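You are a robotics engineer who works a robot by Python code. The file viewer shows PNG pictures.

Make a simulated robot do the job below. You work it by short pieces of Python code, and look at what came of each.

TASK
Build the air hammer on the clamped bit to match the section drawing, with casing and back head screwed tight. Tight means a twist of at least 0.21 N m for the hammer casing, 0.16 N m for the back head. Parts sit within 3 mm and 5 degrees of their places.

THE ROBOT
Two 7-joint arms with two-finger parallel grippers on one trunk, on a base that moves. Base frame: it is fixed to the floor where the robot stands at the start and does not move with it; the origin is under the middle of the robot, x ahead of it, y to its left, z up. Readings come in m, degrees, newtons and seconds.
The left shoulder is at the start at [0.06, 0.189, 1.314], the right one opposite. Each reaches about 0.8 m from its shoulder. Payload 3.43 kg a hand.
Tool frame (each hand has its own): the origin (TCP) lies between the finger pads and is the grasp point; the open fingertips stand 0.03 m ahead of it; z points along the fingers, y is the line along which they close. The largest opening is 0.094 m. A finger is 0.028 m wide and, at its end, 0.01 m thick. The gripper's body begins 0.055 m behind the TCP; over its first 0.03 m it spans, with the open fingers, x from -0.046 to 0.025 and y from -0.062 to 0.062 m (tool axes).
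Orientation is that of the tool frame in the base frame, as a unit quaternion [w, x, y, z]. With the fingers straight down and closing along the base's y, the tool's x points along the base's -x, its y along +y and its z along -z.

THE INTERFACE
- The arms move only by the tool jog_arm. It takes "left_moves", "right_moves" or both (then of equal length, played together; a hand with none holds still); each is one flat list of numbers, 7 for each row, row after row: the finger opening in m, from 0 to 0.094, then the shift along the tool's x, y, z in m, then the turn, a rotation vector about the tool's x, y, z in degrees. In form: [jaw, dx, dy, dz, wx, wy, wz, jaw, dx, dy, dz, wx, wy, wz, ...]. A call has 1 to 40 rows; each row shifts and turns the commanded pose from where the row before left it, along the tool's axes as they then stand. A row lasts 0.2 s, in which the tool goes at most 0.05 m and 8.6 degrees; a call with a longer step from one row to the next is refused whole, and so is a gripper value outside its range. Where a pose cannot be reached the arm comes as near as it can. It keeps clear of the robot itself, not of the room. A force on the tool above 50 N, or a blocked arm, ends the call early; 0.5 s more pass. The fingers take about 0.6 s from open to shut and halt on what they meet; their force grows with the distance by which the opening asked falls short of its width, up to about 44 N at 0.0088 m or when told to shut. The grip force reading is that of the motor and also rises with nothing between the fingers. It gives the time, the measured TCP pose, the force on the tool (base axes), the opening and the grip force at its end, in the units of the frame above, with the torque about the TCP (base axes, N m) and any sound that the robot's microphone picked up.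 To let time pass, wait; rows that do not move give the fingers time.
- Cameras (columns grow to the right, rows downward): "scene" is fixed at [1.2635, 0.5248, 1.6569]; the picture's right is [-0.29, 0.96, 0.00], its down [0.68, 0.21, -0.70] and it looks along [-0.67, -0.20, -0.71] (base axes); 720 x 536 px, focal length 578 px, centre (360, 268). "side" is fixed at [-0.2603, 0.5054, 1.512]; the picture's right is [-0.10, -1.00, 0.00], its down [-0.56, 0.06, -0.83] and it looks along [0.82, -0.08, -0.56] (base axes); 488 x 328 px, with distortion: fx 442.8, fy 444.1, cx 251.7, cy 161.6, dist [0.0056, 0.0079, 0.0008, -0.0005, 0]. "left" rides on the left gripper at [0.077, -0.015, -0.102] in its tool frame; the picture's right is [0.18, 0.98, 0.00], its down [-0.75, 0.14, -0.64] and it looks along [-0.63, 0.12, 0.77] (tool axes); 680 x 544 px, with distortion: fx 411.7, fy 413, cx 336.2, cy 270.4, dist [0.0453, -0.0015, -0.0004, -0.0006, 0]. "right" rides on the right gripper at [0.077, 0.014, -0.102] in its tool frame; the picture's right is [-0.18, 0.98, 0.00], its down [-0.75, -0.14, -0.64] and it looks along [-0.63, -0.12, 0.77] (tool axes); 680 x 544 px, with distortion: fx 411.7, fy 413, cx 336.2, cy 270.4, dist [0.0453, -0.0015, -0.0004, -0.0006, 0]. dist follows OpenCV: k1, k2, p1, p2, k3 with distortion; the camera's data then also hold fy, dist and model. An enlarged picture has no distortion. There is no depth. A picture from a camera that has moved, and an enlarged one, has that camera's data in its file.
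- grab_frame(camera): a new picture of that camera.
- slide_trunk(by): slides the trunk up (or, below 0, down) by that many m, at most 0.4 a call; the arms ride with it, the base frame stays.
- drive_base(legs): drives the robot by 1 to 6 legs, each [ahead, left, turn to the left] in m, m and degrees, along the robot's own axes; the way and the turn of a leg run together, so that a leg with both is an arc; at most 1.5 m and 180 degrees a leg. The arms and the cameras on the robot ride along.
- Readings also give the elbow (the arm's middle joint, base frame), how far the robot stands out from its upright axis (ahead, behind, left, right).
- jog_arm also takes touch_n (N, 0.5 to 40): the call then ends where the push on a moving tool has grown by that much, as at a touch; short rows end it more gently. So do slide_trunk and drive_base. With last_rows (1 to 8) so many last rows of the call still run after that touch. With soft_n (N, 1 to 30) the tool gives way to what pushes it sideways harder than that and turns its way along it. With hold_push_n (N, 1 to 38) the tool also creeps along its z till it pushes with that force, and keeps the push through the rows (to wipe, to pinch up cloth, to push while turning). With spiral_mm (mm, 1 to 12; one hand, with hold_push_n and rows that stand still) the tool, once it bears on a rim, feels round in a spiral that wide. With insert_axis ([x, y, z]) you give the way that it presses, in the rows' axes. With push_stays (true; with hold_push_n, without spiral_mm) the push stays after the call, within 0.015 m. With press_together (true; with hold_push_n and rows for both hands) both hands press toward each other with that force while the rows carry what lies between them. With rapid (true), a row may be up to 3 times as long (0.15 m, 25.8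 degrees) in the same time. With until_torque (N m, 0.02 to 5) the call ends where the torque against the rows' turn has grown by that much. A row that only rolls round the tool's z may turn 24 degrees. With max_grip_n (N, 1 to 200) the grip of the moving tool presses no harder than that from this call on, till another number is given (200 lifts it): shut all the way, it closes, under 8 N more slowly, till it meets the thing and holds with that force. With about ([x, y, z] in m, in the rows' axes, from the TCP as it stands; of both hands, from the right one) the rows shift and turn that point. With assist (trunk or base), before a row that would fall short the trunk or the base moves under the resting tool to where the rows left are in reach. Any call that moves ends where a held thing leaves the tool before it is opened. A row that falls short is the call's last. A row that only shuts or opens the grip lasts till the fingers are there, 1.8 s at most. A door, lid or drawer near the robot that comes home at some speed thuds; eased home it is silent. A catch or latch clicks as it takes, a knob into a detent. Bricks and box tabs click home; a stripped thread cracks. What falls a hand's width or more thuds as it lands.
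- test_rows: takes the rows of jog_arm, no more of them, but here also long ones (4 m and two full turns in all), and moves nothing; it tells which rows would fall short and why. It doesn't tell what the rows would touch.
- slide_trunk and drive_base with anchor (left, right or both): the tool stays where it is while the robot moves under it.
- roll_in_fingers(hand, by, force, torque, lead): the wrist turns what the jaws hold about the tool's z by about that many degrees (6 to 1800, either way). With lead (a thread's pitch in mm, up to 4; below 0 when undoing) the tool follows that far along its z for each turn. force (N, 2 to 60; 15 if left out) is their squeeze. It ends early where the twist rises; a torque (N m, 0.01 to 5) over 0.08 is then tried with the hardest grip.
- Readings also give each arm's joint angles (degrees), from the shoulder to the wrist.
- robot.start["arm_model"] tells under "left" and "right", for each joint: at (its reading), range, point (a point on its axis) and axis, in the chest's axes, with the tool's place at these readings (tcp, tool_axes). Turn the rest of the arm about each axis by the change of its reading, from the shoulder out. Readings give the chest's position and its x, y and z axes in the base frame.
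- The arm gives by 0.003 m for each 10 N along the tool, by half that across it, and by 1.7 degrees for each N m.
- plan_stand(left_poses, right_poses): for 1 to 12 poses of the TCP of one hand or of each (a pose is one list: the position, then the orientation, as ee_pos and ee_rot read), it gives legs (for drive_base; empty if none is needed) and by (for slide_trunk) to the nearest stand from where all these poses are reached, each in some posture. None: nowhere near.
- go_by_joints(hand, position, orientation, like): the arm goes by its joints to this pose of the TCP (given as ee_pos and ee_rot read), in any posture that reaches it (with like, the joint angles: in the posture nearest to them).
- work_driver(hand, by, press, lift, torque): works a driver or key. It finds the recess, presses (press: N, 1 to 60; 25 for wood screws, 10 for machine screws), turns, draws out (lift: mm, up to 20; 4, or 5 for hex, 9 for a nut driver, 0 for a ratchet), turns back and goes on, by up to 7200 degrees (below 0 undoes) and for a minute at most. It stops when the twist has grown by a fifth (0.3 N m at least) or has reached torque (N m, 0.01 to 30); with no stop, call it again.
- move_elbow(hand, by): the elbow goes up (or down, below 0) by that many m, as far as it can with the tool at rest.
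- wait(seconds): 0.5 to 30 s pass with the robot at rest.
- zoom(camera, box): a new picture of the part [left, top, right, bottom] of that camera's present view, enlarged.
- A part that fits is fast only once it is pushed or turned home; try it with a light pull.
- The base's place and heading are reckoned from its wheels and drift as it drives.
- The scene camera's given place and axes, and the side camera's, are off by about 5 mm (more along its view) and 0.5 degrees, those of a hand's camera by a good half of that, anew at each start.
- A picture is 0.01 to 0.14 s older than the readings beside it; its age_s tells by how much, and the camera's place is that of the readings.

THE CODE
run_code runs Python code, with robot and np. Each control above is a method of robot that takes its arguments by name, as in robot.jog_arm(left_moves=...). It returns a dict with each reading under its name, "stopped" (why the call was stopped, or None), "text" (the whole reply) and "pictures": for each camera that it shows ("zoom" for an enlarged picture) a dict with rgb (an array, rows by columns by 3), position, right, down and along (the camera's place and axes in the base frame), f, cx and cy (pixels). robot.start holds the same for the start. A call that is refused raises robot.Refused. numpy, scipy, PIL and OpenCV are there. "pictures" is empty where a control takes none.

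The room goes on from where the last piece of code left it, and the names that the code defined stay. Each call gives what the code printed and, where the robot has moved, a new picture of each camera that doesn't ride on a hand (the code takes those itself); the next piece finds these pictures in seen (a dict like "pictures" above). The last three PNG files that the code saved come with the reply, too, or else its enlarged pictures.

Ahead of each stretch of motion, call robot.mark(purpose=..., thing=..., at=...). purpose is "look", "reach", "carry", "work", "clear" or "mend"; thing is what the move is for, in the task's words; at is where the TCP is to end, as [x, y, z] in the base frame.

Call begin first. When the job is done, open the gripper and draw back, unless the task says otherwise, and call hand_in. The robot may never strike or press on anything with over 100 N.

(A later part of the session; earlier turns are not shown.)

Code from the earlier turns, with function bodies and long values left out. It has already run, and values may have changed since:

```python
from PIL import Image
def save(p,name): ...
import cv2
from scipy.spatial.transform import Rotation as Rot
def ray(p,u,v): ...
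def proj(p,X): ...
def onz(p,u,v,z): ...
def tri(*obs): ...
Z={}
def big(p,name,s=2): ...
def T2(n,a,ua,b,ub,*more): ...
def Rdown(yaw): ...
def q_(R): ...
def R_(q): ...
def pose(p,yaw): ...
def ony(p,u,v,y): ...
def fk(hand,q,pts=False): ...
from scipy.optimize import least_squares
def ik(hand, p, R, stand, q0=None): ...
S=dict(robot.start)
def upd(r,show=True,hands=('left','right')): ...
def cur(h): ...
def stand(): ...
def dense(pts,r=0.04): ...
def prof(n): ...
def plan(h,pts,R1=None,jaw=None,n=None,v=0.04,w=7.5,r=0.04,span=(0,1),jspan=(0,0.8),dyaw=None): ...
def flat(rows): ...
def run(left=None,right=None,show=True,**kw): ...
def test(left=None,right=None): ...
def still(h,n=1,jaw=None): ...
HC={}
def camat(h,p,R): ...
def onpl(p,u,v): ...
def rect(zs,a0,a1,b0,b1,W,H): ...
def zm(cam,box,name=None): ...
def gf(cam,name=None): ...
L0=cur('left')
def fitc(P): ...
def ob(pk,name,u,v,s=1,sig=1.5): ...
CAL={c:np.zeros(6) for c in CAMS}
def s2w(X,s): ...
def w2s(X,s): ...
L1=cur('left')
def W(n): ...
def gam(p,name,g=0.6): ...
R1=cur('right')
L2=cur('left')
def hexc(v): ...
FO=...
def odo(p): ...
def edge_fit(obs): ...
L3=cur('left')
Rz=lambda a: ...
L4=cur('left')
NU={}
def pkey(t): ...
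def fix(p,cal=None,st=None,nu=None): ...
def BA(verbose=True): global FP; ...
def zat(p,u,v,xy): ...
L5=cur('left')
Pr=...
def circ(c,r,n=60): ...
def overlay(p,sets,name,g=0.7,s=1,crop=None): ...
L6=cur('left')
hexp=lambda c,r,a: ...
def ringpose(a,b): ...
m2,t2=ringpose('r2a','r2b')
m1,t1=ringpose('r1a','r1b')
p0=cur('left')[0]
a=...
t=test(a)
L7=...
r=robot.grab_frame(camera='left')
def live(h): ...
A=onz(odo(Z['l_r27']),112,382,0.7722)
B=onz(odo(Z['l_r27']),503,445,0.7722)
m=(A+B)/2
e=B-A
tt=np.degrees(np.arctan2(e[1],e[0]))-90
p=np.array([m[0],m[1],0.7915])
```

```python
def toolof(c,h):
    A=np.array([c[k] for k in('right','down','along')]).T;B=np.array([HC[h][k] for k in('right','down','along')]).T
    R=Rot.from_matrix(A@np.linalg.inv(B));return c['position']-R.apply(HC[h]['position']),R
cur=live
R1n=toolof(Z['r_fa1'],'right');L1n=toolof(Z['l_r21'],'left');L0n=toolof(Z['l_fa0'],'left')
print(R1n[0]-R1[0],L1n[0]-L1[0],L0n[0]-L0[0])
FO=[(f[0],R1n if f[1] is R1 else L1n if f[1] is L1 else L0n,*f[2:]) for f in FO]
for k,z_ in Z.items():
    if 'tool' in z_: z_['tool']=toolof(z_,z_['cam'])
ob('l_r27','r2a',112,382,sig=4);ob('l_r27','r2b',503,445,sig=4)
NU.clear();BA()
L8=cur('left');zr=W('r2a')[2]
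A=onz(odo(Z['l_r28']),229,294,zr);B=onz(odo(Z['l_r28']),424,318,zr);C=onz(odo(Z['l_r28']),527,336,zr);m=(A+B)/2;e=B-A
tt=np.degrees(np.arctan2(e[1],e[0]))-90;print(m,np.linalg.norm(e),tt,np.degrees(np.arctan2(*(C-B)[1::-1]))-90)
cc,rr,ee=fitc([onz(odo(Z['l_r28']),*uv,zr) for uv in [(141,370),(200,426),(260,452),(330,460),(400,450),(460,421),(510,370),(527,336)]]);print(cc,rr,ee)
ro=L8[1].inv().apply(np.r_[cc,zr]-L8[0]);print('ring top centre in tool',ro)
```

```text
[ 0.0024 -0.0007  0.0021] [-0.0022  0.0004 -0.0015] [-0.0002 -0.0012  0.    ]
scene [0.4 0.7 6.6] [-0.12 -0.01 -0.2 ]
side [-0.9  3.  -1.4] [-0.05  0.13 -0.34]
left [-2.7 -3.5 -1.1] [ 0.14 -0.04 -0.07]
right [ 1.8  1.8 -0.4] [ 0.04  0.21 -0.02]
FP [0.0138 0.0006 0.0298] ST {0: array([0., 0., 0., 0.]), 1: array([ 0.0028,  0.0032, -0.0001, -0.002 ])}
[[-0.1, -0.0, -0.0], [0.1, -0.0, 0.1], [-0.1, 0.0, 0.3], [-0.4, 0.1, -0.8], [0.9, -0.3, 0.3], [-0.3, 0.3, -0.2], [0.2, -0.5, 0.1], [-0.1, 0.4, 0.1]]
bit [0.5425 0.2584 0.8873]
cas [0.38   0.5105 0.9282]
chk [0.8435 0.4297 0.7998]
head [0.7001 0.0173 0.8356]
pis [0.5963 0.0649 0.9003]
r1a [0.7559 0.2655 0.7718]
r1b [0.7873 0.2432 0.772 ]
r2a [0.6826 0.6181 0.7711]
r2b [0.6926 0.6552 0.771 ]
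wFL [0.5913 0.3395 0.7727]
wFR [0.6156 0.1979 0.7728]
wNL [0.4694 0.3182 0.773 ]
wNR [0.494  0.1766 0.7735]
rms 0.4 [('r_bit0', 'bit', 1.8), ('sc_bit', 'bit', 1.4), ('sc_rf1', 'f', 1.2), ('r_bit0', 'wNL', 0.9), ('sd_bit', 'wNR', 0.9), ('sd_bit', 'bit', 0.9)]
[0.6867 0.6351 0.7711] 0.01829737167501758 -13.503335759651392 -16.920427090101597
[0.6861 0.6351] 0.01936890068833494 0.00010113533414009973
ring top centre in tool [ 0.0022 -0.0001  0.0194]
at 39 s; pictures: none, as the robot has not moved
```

```python
for h,items in [('left',[('l_fa0',L0),('l_r21',L1),('l_chk1',L2),('l_chk2',L3),('l_chk3',L4),('l_chk4',L5),('l_bit6',L6),('l_r27',L7),('l_r28',(np.array(S['left_ee_pos']),R_(S['left_ee_rot'])))]),('right',[('r_fa1',R1)])]:
    print(h,HC[h]['position'])
    for k,(p,R) in items: print('  ',k,R.inv().apply(Z[k]['position']-p),np.degrees((toolof(Z[k],h)[1].inv()*R).as_rotvec()).round(2))
Z['r_bit8']=zm('right',[308,212,448,324])
print(Z['r_bit1']['position'],Pr['position'],Z['r_bit8']['position'],S['right_ee_pos'],R_(S['right_ee_rot']).inv().apply(Z['r_bit8']['position']-S['right_ee_pos']))
print(Z['r_bit1']['along'],Pr['along'],Z['r_bit8']['along'])
for i in range(3): print(gf('left')['position'])
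def fkw(h):
    T,Rt=fk(h,S[h+'_joint angles']);A=np.array(S['chest axes']).T;return np.array(S['chest position'])+A@T
print(fkw('left'),S['left_ee_pos'],live('left')[0]);print(fkw('right'),S['right_ee_pos'],live('right')[0])
g=lambda k:cv2.cvtColor(Z[k]['rgb'],cv2.COLOR_RGB2GRAY).astype(np.float32)
print(cv2.phaseCorrelate(g('r_bit1')[100:440,20:180],g('r_bit8')[100:440,20:180]),proj(Z['r_bit8'],W('wFL'))-proj(Z['r_bit1'],W('wFL')))
save(Z['r_bit8'],'z1.png')
```

```text
left [ 0.0792 -0.0137 -0.1016]
   l_fa0 [ 0.0792 -0.015  -0.1018] [-0.02 -0.11  0.09]
   l_r21 [ 0.0812 -0.0132 -0.1003] [-0.02 -0.13 -0.02]
   l_chk1 [ 0.0782 -0.0151 -0.1001] [-0.05 -0.05  0.27]
   l_chk2 [ 0.0769 -0.0146 -0.1   ] [-0.12 -0.05  0.01]
   l_chk3 [ 0.0797 -0.0132 -0.1027] [-0.21 -0.16  0.08]
   l_chk4 [ 0.0784 -0.0151 -0.1006] [-0.25 -0.1   0.01]
   l_bit6 [ 0.0783 -0.0153 -0.0993] [-0.15 -0.03  0.05]
   l_r27 [ 0.0779 -0.0163 -0.1018] [-0.17 -0.09 -0.07]
   l_r28 [ 0.0788 -0.0146 -0.0997] [-0.16 -0.12  0.09]
right [ 0.0767  0.0149 -0.1005]
   r_fa1 [ 0.0781  0.0124 -0.1026] [0.08 0.03 0.1 ]
[ 0.6126 -0.024   1.1642] [ 0.6134 -0.0252  1.1637] [ 0.6122 -0.0237  1.1638] [0.6057, 0.0549, 1.0605] [ 0.0776  0.014  -0.1033]
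[-0.0471  0.642  -0.7653] [-0.0488  0.64   -0.7668] [-0.0491  0.6411 -0.7659]
[0.6085 0.6424 0.8923]
[0.6085 0.6424 0.8923]
[0.6085 0.6424 0.8923]
[0.6863 0.6351 0.7921] [0.6884, 0.6356, 0.7926] [0.6883 0.6346 0.7905]
[0.6046 0.0533 1.0611] [0.6057, 0.0549, 1.0605] [0.6068 0.0543 1.0633]
((0.23656202864785314, 4.1551091790693135), 0.9129240940676795) [[-5.0829  2.1348]]
at 39 s; pictures: z1.png
```

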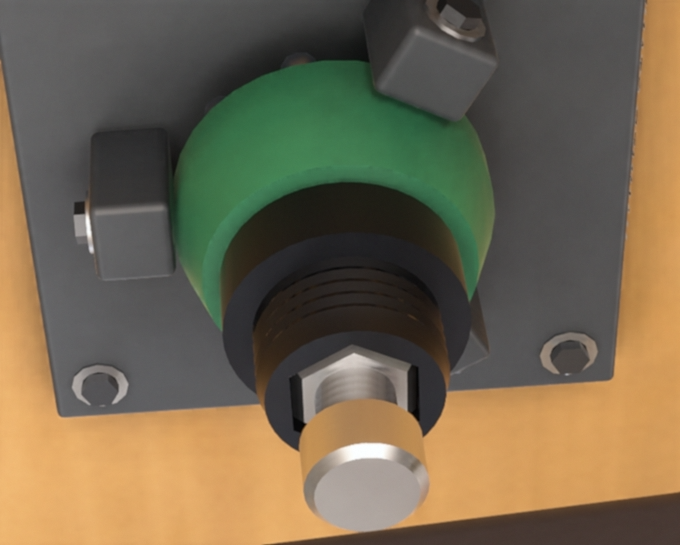

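```python
HC['left']['position']=np.array([0.078,-0.0147,-0.1013]);HC['right']['position']=np.array([0.0773,0.014,-0.102])
dR=Rot.from_rotvec(np.radians([-0.115,-0.083,0.05]))
for k in('right','down','along'): HC['left'][k]=dR.inv().apply(HC['left'][k])
def cur(h):
    p,R=live(h);p2,R2=np.array(S[h+'_ee_pos'],float),R_(S[h+'_ee_rot'])
    if np.linalg.norm(p-p2)>0.005: print('live differs',p,p2);return p,R
    return (p+p2)/2,R*Rot.from_rotvec((R.inv()*R2).as_rotvec()/2)
o0,o1,o2=L0n,L1n,R1n
R1n=toolof(Z['r_fa1'],'right');L1n=toolof(Z['l_r21'],'left');L0n=toolof(Z['l_fa0'],'left')
FO=[(f[0],R1n if f[1] is o2 else L1n if f[1] is o1 else L0n,*f[2:]) for f in FO]
for k,z_ in Z.items():
    if 'tool' in z_: z_['tool']=toolof(z_,z_['cam'])
import inspect
NU.clear();BA()
def intool(p):
    # the hand camera in its tool frame, calibrated
    h=p['cam'];x=CAL[h];M=np.array([HC[h][k] for k in('right','down','along')]).T;q=dict(p)
    q['position']=HC[h]['position']+M@x[:3];q['right'],q['down'],q['along']=(M@Rot.from_rotvec(x[3:]).as_matrix()).T;return q
c=intool(Z['l_r28'])
for zt in [0.0185,0.0205,0.0195]:
    cc,rr,ee=fitc([onz(c,*uv,zt) for uv in [(141,370),(200,426),(260,452),(330,460),(400,450),(460,421),(510,370),(527,336)]]);print(zt,cc,rr,ee)
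ro=np.r_[cc,zt];L8=cur('left');print(L8[0])
bt=W('bit');TH=-70;u=np.array([np.cos(np.radians(TH)),np.sin(np.radians(TH)),0])
Rr_=Rdown(TH-2.1)
p=np.array([bt[0],bt[1],0.8595+0.012+0.005])+u*0.014-Rr_.apply(ro);print(p)
a=plan('left',[L8[0]+[0,-0.005,0.05],[0.63,0.36,0.94],p+[0.03,0,0.05],p+[0,0,0.025],p],Rr_,r=0.04,v=0.035,span=(0.05,0.7))
t=test(a)
if 'every row' in t['text']:
    robot.mark(purpose='carry',thing='first half ring',at=(p-u*0.014-[0,0,0.005]).tolist())
    run(a)
    Pl=gf('left','z1.png');Z['r_a']=zm('right',[325,240,439,331]);gam(Z['r_a'],'z2.png');Z['sc_a']=zm('scene',[277,235,397,325]);gam(Z['sc_a'],'z3.png')
```

```text
scene [0.8 0.5 5.3] [-0.13  0.05 -0.29]
side [-1.   3.6 -3. ] [-0.01  0.05 -0.26]
left [-1.5 -3.9 -2. ] [ 0.07  0.03 -0.02]
right [2.7 1.2 0.4] [-0.06  0.23 -0.02]
FP [0.0139 0.0006 0.0296] ST {0: array([0., 0., 0., 0.]), 1: array([ 0.0035,  0.0038,  0.0001, -0.0017])}
[[-0.0, -0.0, -0.1], [0.1, -0.0, 0.1], [-0.1, -0.0, 0.2], [-0.3, 0.2, -0.3], [0.8, -0.3, 0.2], [-0.4, 0.3, -0.2], [0.2, -0.5, 0.0], [-0.1, 0.3, 0.1]]
bit [0.5414 0.2593 0.8872]
cas [0.3786 0.5115 0.9285]
chk [0.8428 0.4311 0.8001]
head [0.6992 0.0182 0.8351]
pis [0.5953 0.0656 0.8997]
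r1a [0.7552 0.2667 0.7718]
r1b [0.7866 0.2444 0.772 ]
r2a [0.6817 0.6195 0.7717]
r2b [0.6917 0.6566 0.7716]
wFL [0.5903 0.3407 0.7727]
wFR [0.6147 0.199  0.7725]
wNL [0.4682 0.3194 0.7729]
wNR [0.4929 0.1777 0.7731]
rms 0.37 [('r_bit0', 'bit', 1.6), ('sc_bit', 'bit', 1.4), ('sd_bit', 'wNR', 0.9), ('sd_bit', 'bit', 0.9), ('sc_rf1', 'f', 0.9), ('sc_chk1', '_h1', 0.8)]
0.0185 [ 0.0027 -0.0002] 0.01922758738221968 9.81650823401771e-05
0.0205 [0.0014 0.0001] 0.01955130092017809 9.981777882656431e-05
0.0195 [ 0.002  -0.0001] 0.01938944415119888 9.89914305833603e-05
[0.688  0.6358 0.7918]
[0.5469 0.2443 0.896 ]
test: every row is in reach
t 42.7 stopped: None {"left joints allow a turn about the tool's z of": [280.0, -360.0]}
  left [0.5491, 0.243, 0.8961] yaw -72.02 z [-0.0044  0.0007 -1.    ] F [0.2, -0.4, -0.6] T [-0.03, -0.02, 0.01] w 0.0375 gf 44.0 q [-18.2, 4.3, 67.3, 106.0, -0.6, 2.5, -53.3]
  base [0.2787, 0.1221, 0.3] chest [0.2798, 0.1226, 1.1935]
   left joints allow a turn about the tool's z of: [280.0, -360.0]
at 43 s; pictures: scene, side, z1.png, z2.png, z3.png
```

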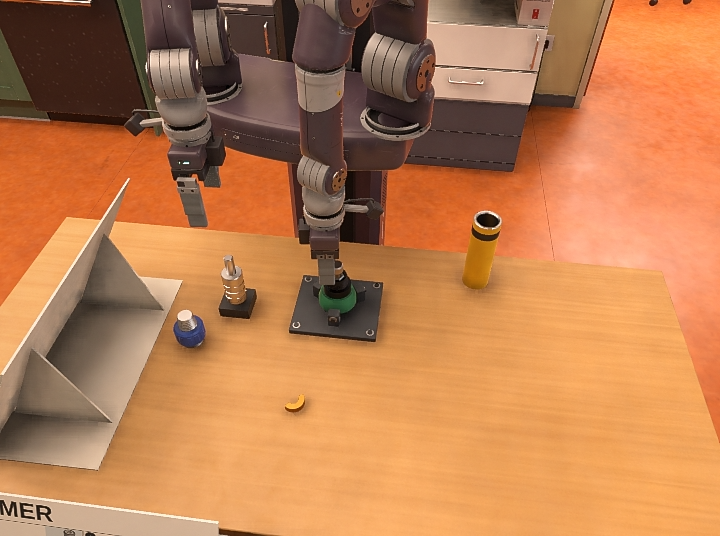

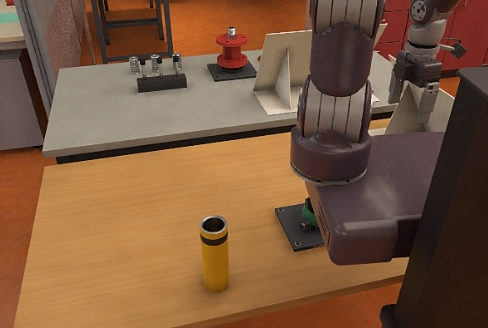

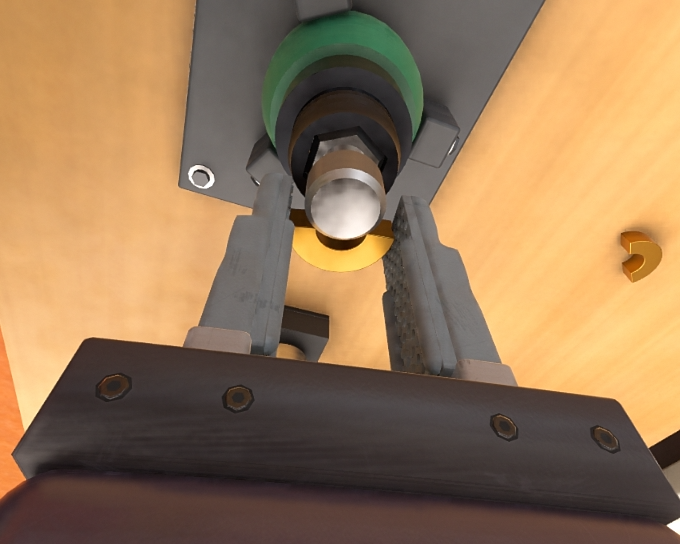

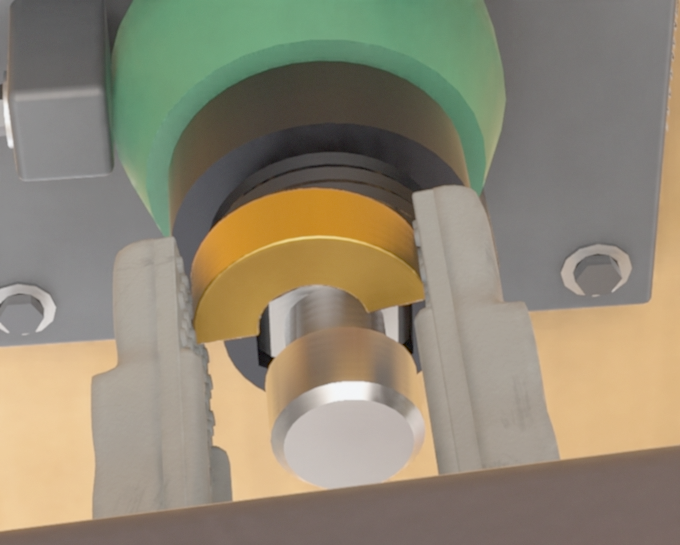

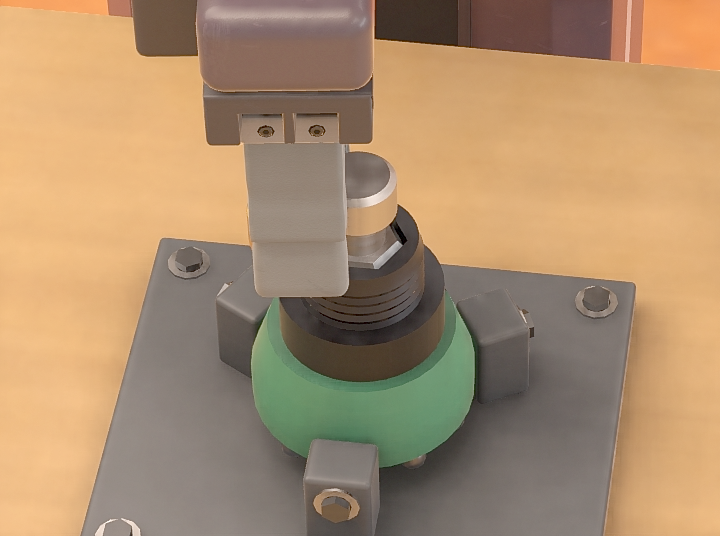

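```python
from scipy.ndimage import map_coordinates,gaussian_filter
def edges(c,X,win=8):
    im=gaussian_filter(255*(c['rgb']/255.)**0.7,(1,1,0));uv=proj(c,X);t=np.gradient(uv,axis=0);t/=np.linalg.norm(t,axis=1)[:,None];n=np.c_[-t[:,1],t[:,0]]
    s=np.arange(-win,win+0.01,0.25);P=uv[:,None]+s[None,:,None]*n[:,None]
    v=np.stack([map_coordinates(im[...,k],[P[...,1],P[...,0]],order=1,mode='nearest') for k in range(3)],-1)
    g=gaussian_filter(np.linalg.norm(np.gradient(v,axis=1),axis=2),(0,2));i=g.argmax(1);return P[np.arange(len(uv)),i],g.max(1)
def arc(c,r,a0,a1,n=40):
    a=np.radians(np.linspace(a0,a1,n));return np.array(c)+np.c_[r*np.cos(a),r*np.sin(a),0*a]
def fitpix(c,uv,z):
    P=np.array([onz(c,*q,z) for q in uv])[:,:2];cc,rr,_=fitc(P)
    s=least_squares(lambda x:np.linalg.norm(P-x[:2],axis=1)-x[2],np.r_[cc,rr],loss='cauchy',f_scale=0.0001,x_scale=0.001)
    return np.r_[s.x[:2],z],round(float(s.x[2]),5),round(float(np.median(abs(s.fun))),5)
def ov(c,sets,name,g=0.7,s=1,crop=None):
    im=(255*(c['rgb']/255.)**g).astype(np.uint8);o=np.zeros(2)
    if crop: im=im[crop[1]:crop[3],crop[0]:crop[2]];o=np.array(crop[:2])
    im=cv2.resize(im,None,fx=s,fy=s,interpolation=cv2.INTER_CUBIC)
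    for X,col in zip(sets,[(255,0,0),(0,255,255),(255,255,0),(255,0,255),(0,255,0),(0,0,255)]*3):
        for u,v in (proj(c,X)-o+0.5)*s-0.5:
            if abs(u)<5000 and abs(v)<5000: cv2.circle(im,(int(round(u*8)),int(round(v*8))),10,col,-1,cv2.LINE_AA,3)
    Image.fromarray(im).save(name)
L9=cur('left');Z['l_a']=zm('left',[235,85,455,280])
rc=L9[0]+L9[1].apply(ro);print(L9[0],rc,rc-bt)
sets=[circ(bt,0.0105),circ([bt[0],bt[1],0.8595],0.019),arc(rc,0.01935,TH-88,TH+88),arc(rc-[0,0,0.012],0.01935,TH-88,TH+88),arc(rc,0.0091,TH-88,TH+88,20)]
ov(odo(Z['l_a']),sets,'z1.png',s=1.8);ov(odo(Z['r_a']),sets,'z2.png',s=1.8)
```

```text
[0.5491 0.2428 0.8956] [0.5483 0.2447 0.8761] [ 0.007  -0.0147 -0.011 ]
at 43 s; pictures: z1.png, z2.png
```

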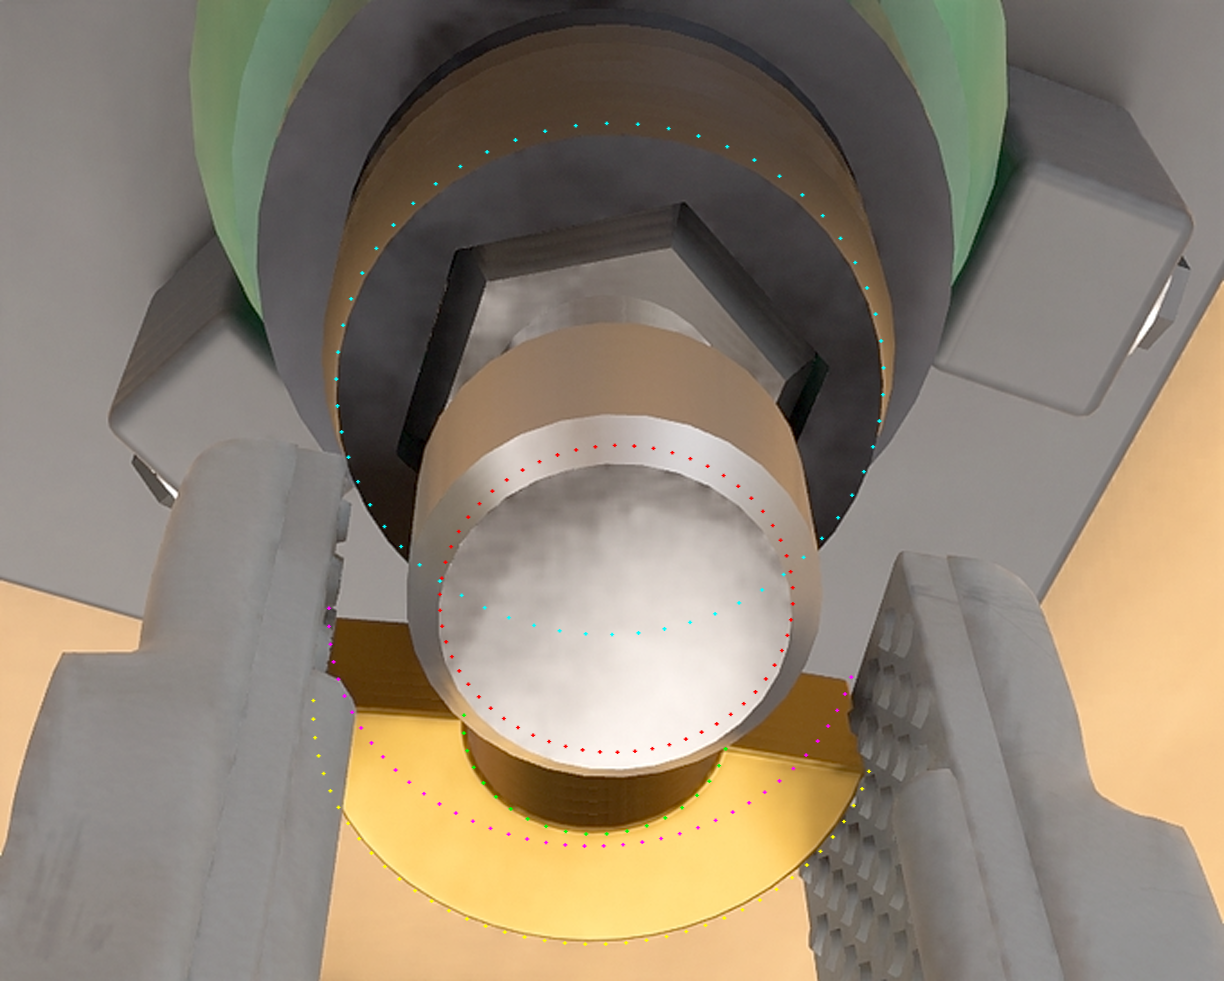

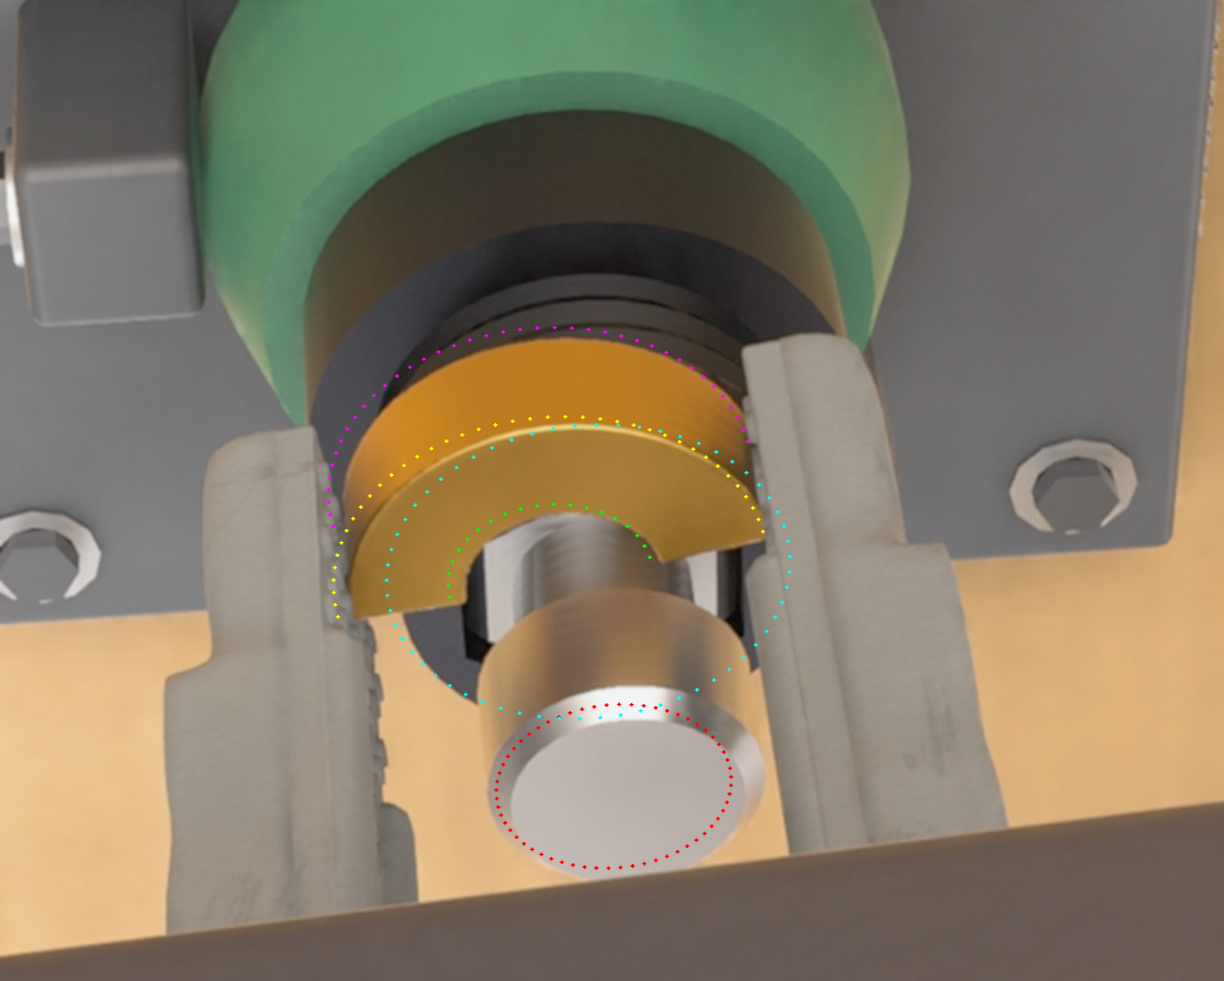

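```python
v_=np.array([-u[1],u[0],0])
p1=L9[0]-u*0.004-v_*0.0015-[0,0,0.0015]
a=plan('left',[p1],Rr_,n=2)+[[0,0,0,0.001,0,0,0]]*4
run(a,touch_n=3)
def relpics(TH):
    global L9
    L9=cur('left');Z['l_a']=zm('left',[235,85,455,280]);Z['r_a']=zm('right',[325,240,439,331])
    rc=L9[0]+L9[1].apply(ro);print(L9[0],rc,rc-bt)
    sets=[circ(bt,0.0105),circ([bt[0],bt[1],0.8595],0.019),arc(rc,0.01935,TH-88,TH+88),arc(rc-[0,0,0.012],0.01935,TH-88,TH+88),arc(rc,0.0091,TH-88,TH+88,20)]
    ov(odo(Z['l_a']),sets,'z1.png',s=1.8);ov(odo(Z['r_a']),sets,'z2.png',s=1.8)
relpics(TH)
```

```text
t 44.1 stopped: None {"left joints allow a turn about the tool's z of": [280.0, -360.0]}
  left [0.5466, 0.2465, 0.8913] yaw -72.02 z [-0.0032  0.0024 -1.    ] F [-0.7, 0.3, 1.9] T [-0.01, -0.02, 0.03] w 0.0375 gf 43.8 q [-17.8, -0.8, 74.4, 101.9, -0.7, 4.6, -53.6]
  base [0.2787, 0.1221, 0.3] chest [0.2802, 0.1226, 1.1922]
   left joints allow a turn about the tool's z of: [280.0, -360.0]
[0.546  0.246  0.8918] [0.5453 0.2479 0.8723] [ 0.0039 -0.0114 -0.0148]
at 44 s; pictures: scene, side, z1.png, z2.png
```

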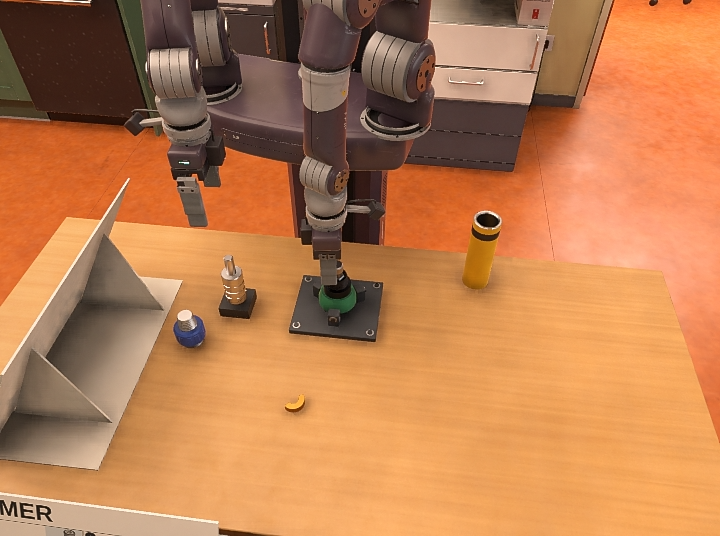

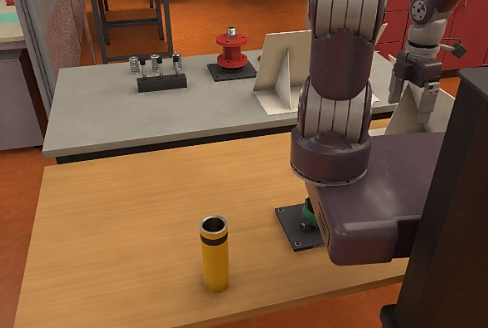

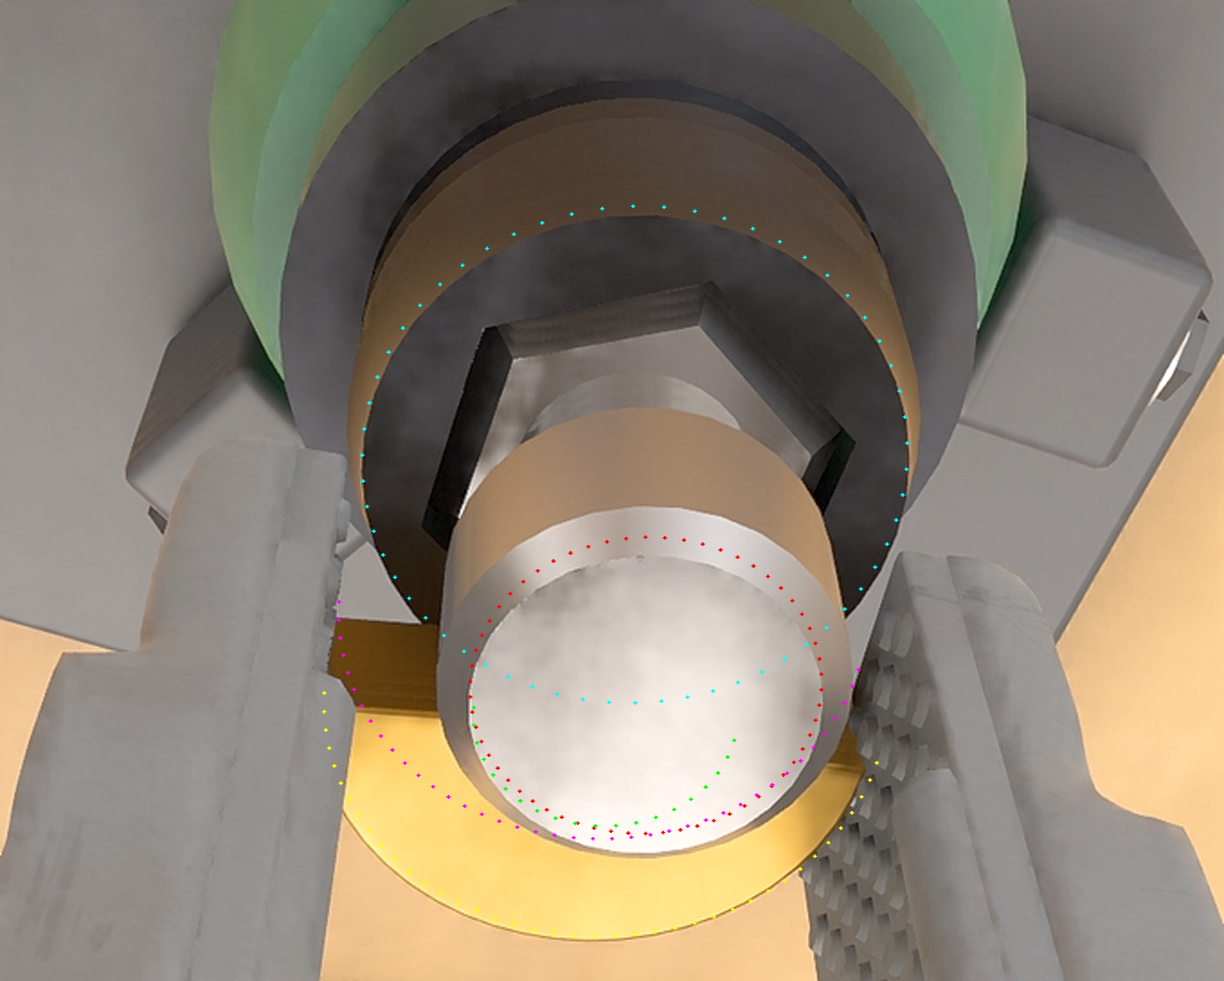

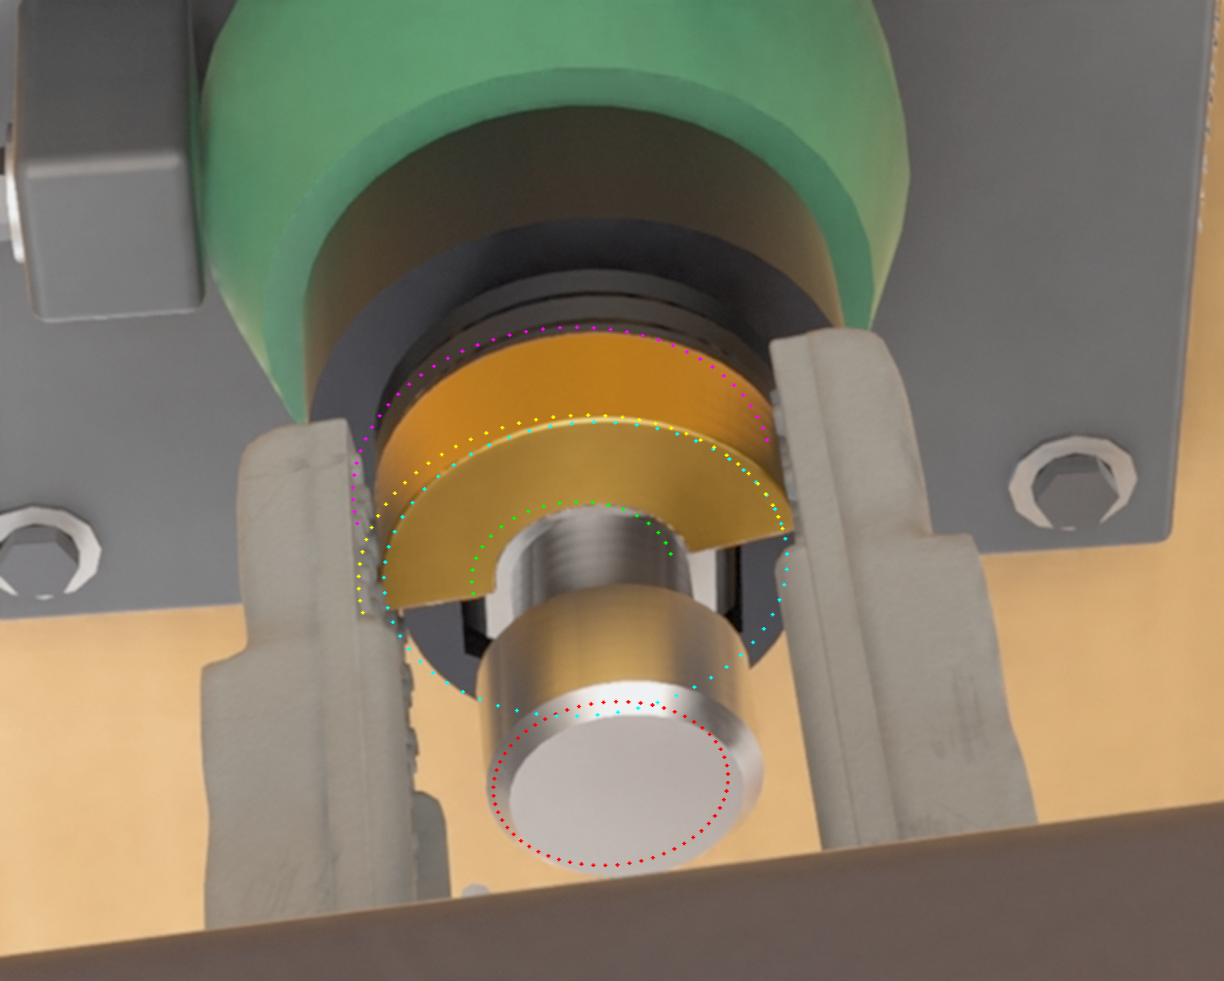

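```python
p1=L9[0]+v_*0.0006+[0,0,0.0006]
a=plan('left',[p1-u*0.0015,p1-u*0.0125],r=0.0005,v=0.002)
run(a,touch_n=4)
relpics(TH)
```

```text
t 46.5 stopped: None {"left joints allow a turn about the tool's z of": [270.0, -360.0]}
  left [0.5406, 0.2582, 0.8912] yaw -72.18 z [ 0.0044 -0.0007 -1.    ] F [1.4, -1.0, 2.3] T [-0.02, -0.1, -0.04] w 0.0375 gf 43.8 q [-15.1, -3.1, 76.5, 102.4, -0.4, 4.0, -56.7]
  base [0.2787, 0.1221, 0.3] chest [0.2804, 0.1223, 1.1922]
   left joints allow a turn about the tool's z of: [270.0, -360.0]
[0.5408 0.2573 0.8914] [0.5402 0.2591 0.8718] [-0.0012 -0.0002 -0.0153]
at 47 s; pictures: scene, side, z1.png, z2.png
```

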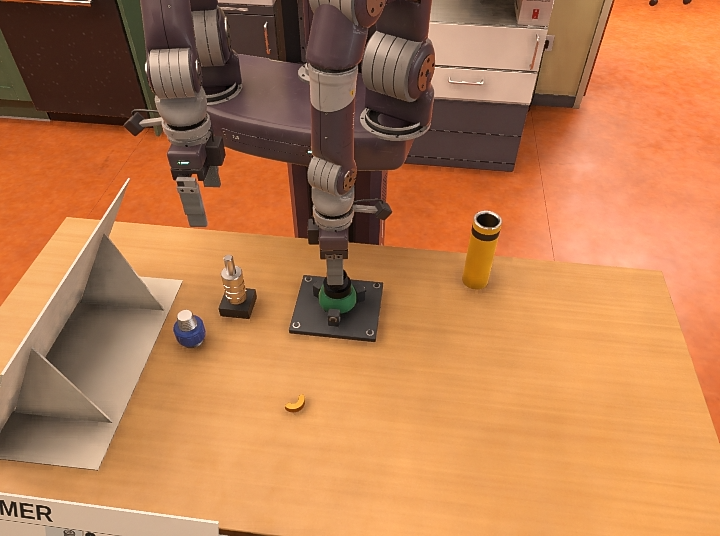

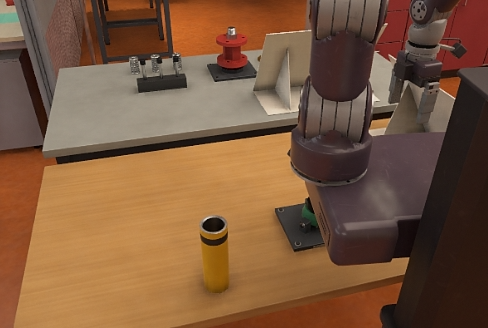

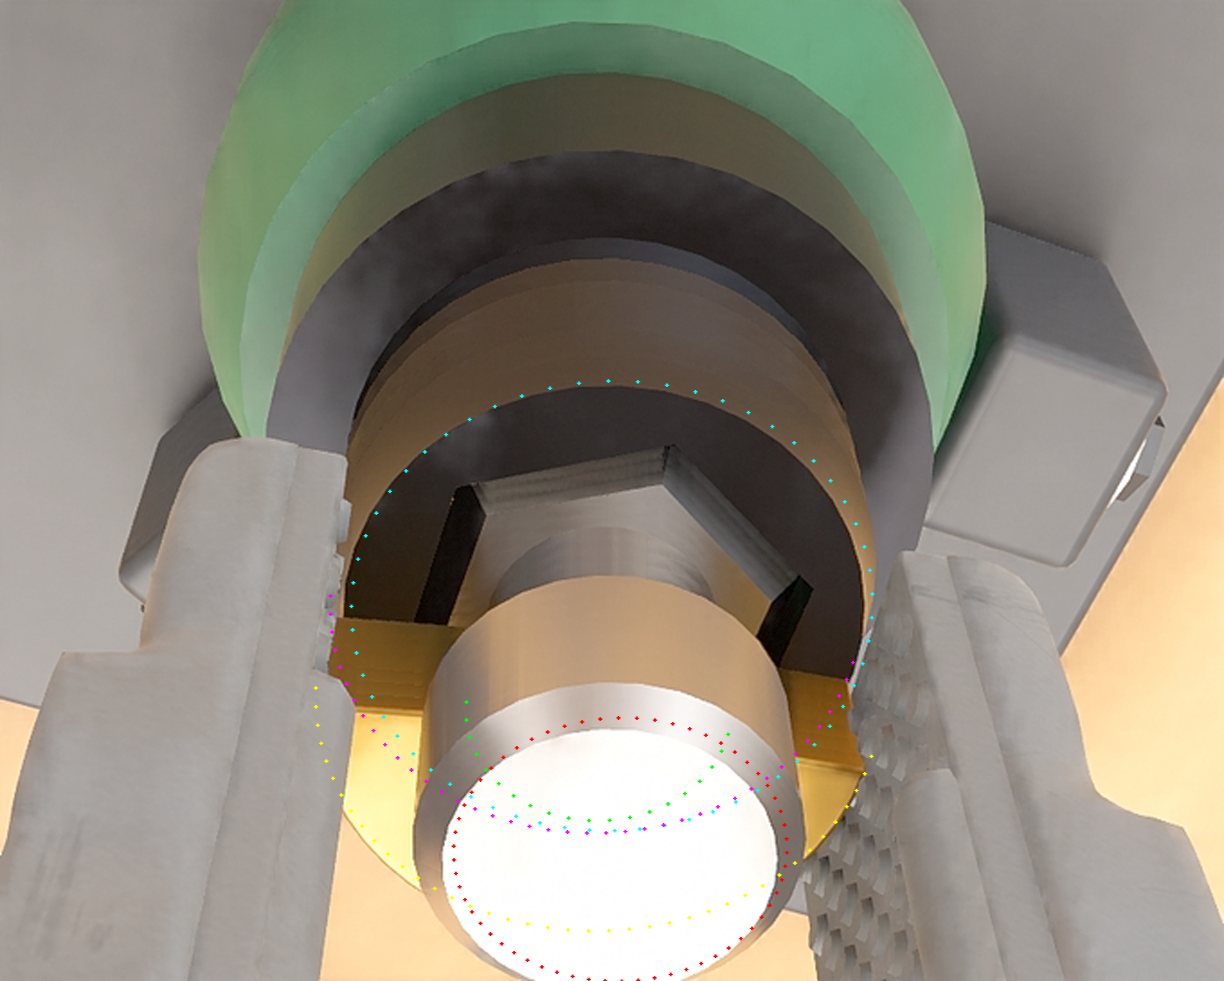

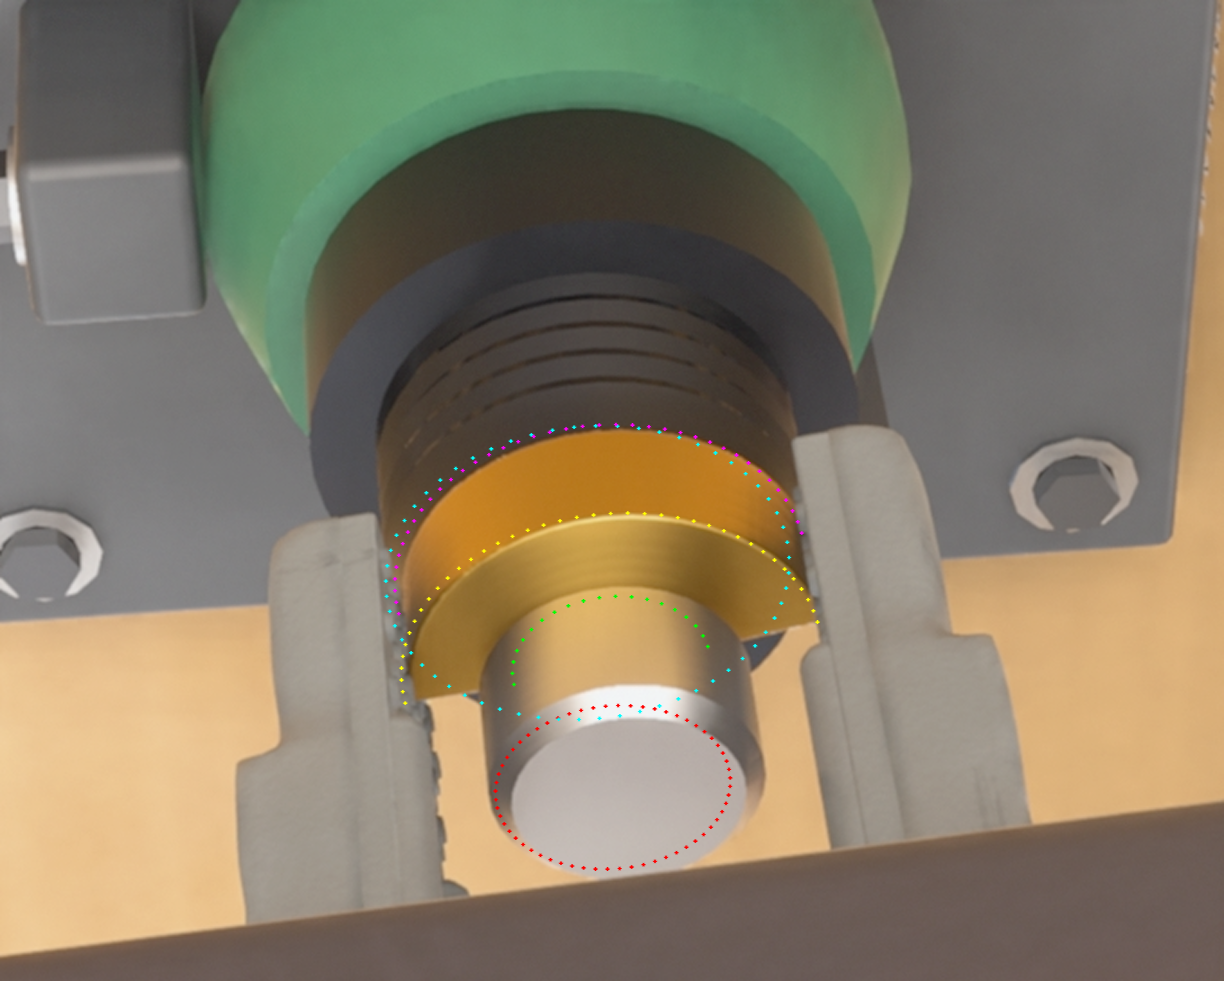

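```python
m1,t1=ringpose('r1a','r1b');u1=np.array([np.cos(np.radians(t1)),np.sin(np.radians(t1)),0])
p0=cur('left')[0]
robot.mark(purpose='clear',thing='first half ring',at=[p0[0],p0[1],0.935])
run(still('left',1,0.053),show=False)
p=np.array([m1[0],m1[1],0.796])+u1*0.0075
a=plan('left',[[p0[0],p0[1],0.945],[0.63,0.26,0.935],p+[0,0,0.05],p],Rdown(t1),r=0.022,span=(0.1,0.92),w=8.4)
print(len(a));t=test(a)
if 'every row' in t['text']:
    robot.mark(purpose='reach',thing='second half ring',at=[p[0],p[1],0.792])
    run(a)
    Z['l_r1a']=zm('left',[255,130,435,274],'z1.png');L7=cur('left')
    Z['sc_a']=zm('scene',[277,245,397,335]);gam(Z['sc_a'],'z2.png')
```

```text
21
test: every row is in reach
t 51.8 stopped: None {"left joints allow a turn about the tool's z of": [230.0, -110.0]}
  left [0.7773, 0.2621, 0.7954] yaw 54.51 z [ 0.0026  0.0036 -1.    ] F [-1.2, 0.0, -0.4] T [0.02, -0.02, -0.01] w 0.0533 gf 0.1 q [-6.7, 56.6, 43.1, 52.9, -0.6, 27.2, 61.6]
  base [0.2787, 0.1221, 0.3] chest [0.2828, 0.1226, 1.1996]
   left joints allow a turn about the tool's z of: [230.0, -110.0]
at 52 s; pictures: scene, side, z1.png, z2.png
```

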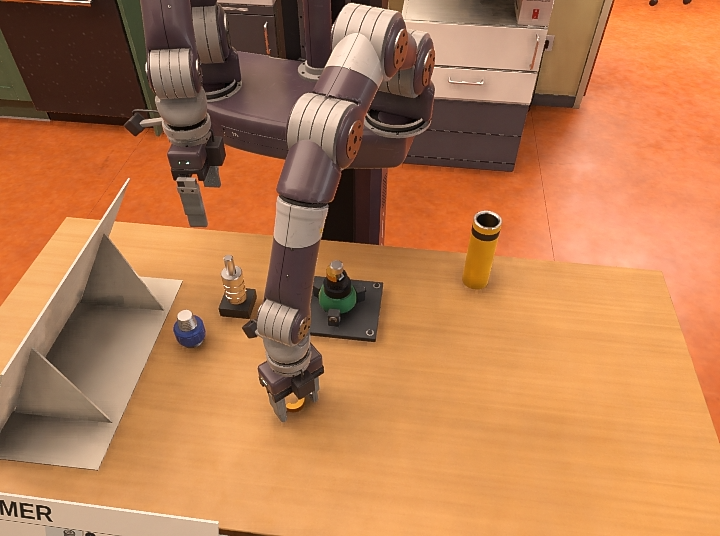

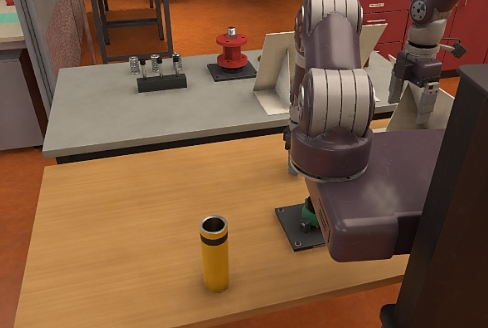

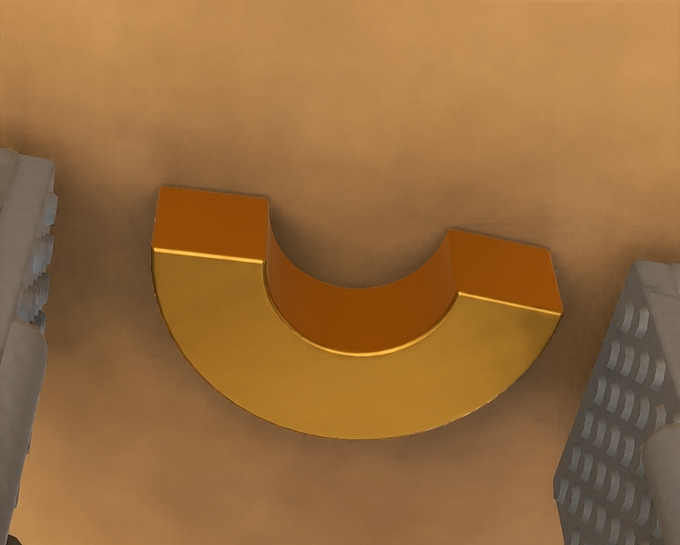

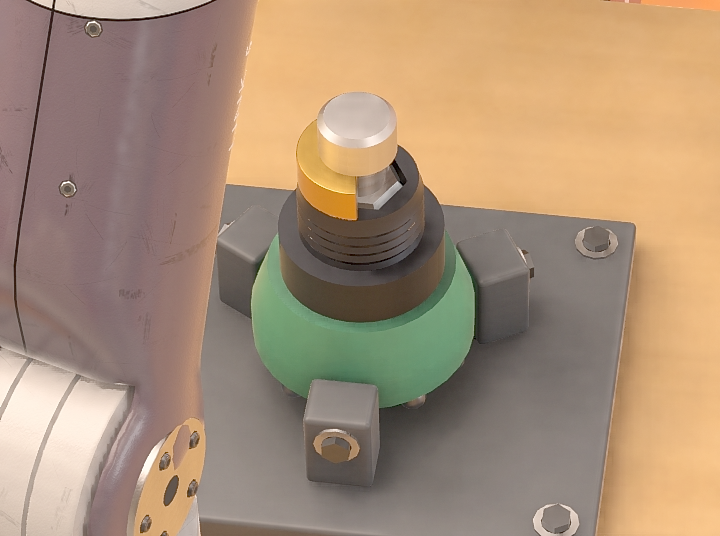

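```python
c=intool(Z['l_r1a']);zt=L7[0][2]-0.772
A=onz(c,151,248,zt);B=onz(c,564,315,zt);m=(A+B)/2;e=B-A;print(zt,A,B,m,np.linalg.norm(e));da=np.degrees(np.arctan2(e[1],e[0]))-90;print(da)
p=L7[0]+L7[1].apply([m[0]-0.0075,m[1],0]);p[2]=0.7915
R=L7[1]*Rz(da);yw=(R*Rdown(0).inv()).as_euler('ZYX',degrees=True)[0]
if abs(da)<4 and np.linalg.norm(p-L7[0])<0.008:
    run(plan('left',[p],Rdown(yw),n=2)+still('left',1,0.0)+still('left',1,0.0))
    Z['l_r1b']=zm('left',[255,130,435,274],'z1.png');L8=cur('left');print(L8[0])
```

```text
0.023743086995575924 [ 0.0099 -0.0177  0.0237] [0.0099 0.0209 0.0237] [0.0099 0.0016 0.0237] 0.038624104550963025
-0.06709706208290811
t 53.3 stopped: None {'left_mean force': [0.23, -0.04, -0.23], 'right_mean force': [0.02, -0.04, 0.01], "left joints allow a turn about the tool's z of": [230.0, -110.0]}
  left [0.7731, 0.2612, 0.7915] yaw 54.77 z [ 0.0036 -0.0026 -1.    ] F [-0.3, 0.2, 0.7] T [-0.05, -0.04, -0.01] w 0.0374 gf 43.9 q [-6.7, 56.8, 43.4, 53.0, 0.2, 26.5, 61.1]
  base [0.2787, 0.1221, 0.3] chest [0.2828, 0.1226, 1.1996]
   left_mean force: [0.23, -0.04, -0.23] | right_mean force: [0.02, -0.04, 0.01] | left joints allow a turn about the tool's z of: [230.0, -110.0]
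[0.7734 0.2618 0.7916]
at 53 s; pictures: scene, side, z1.png
```

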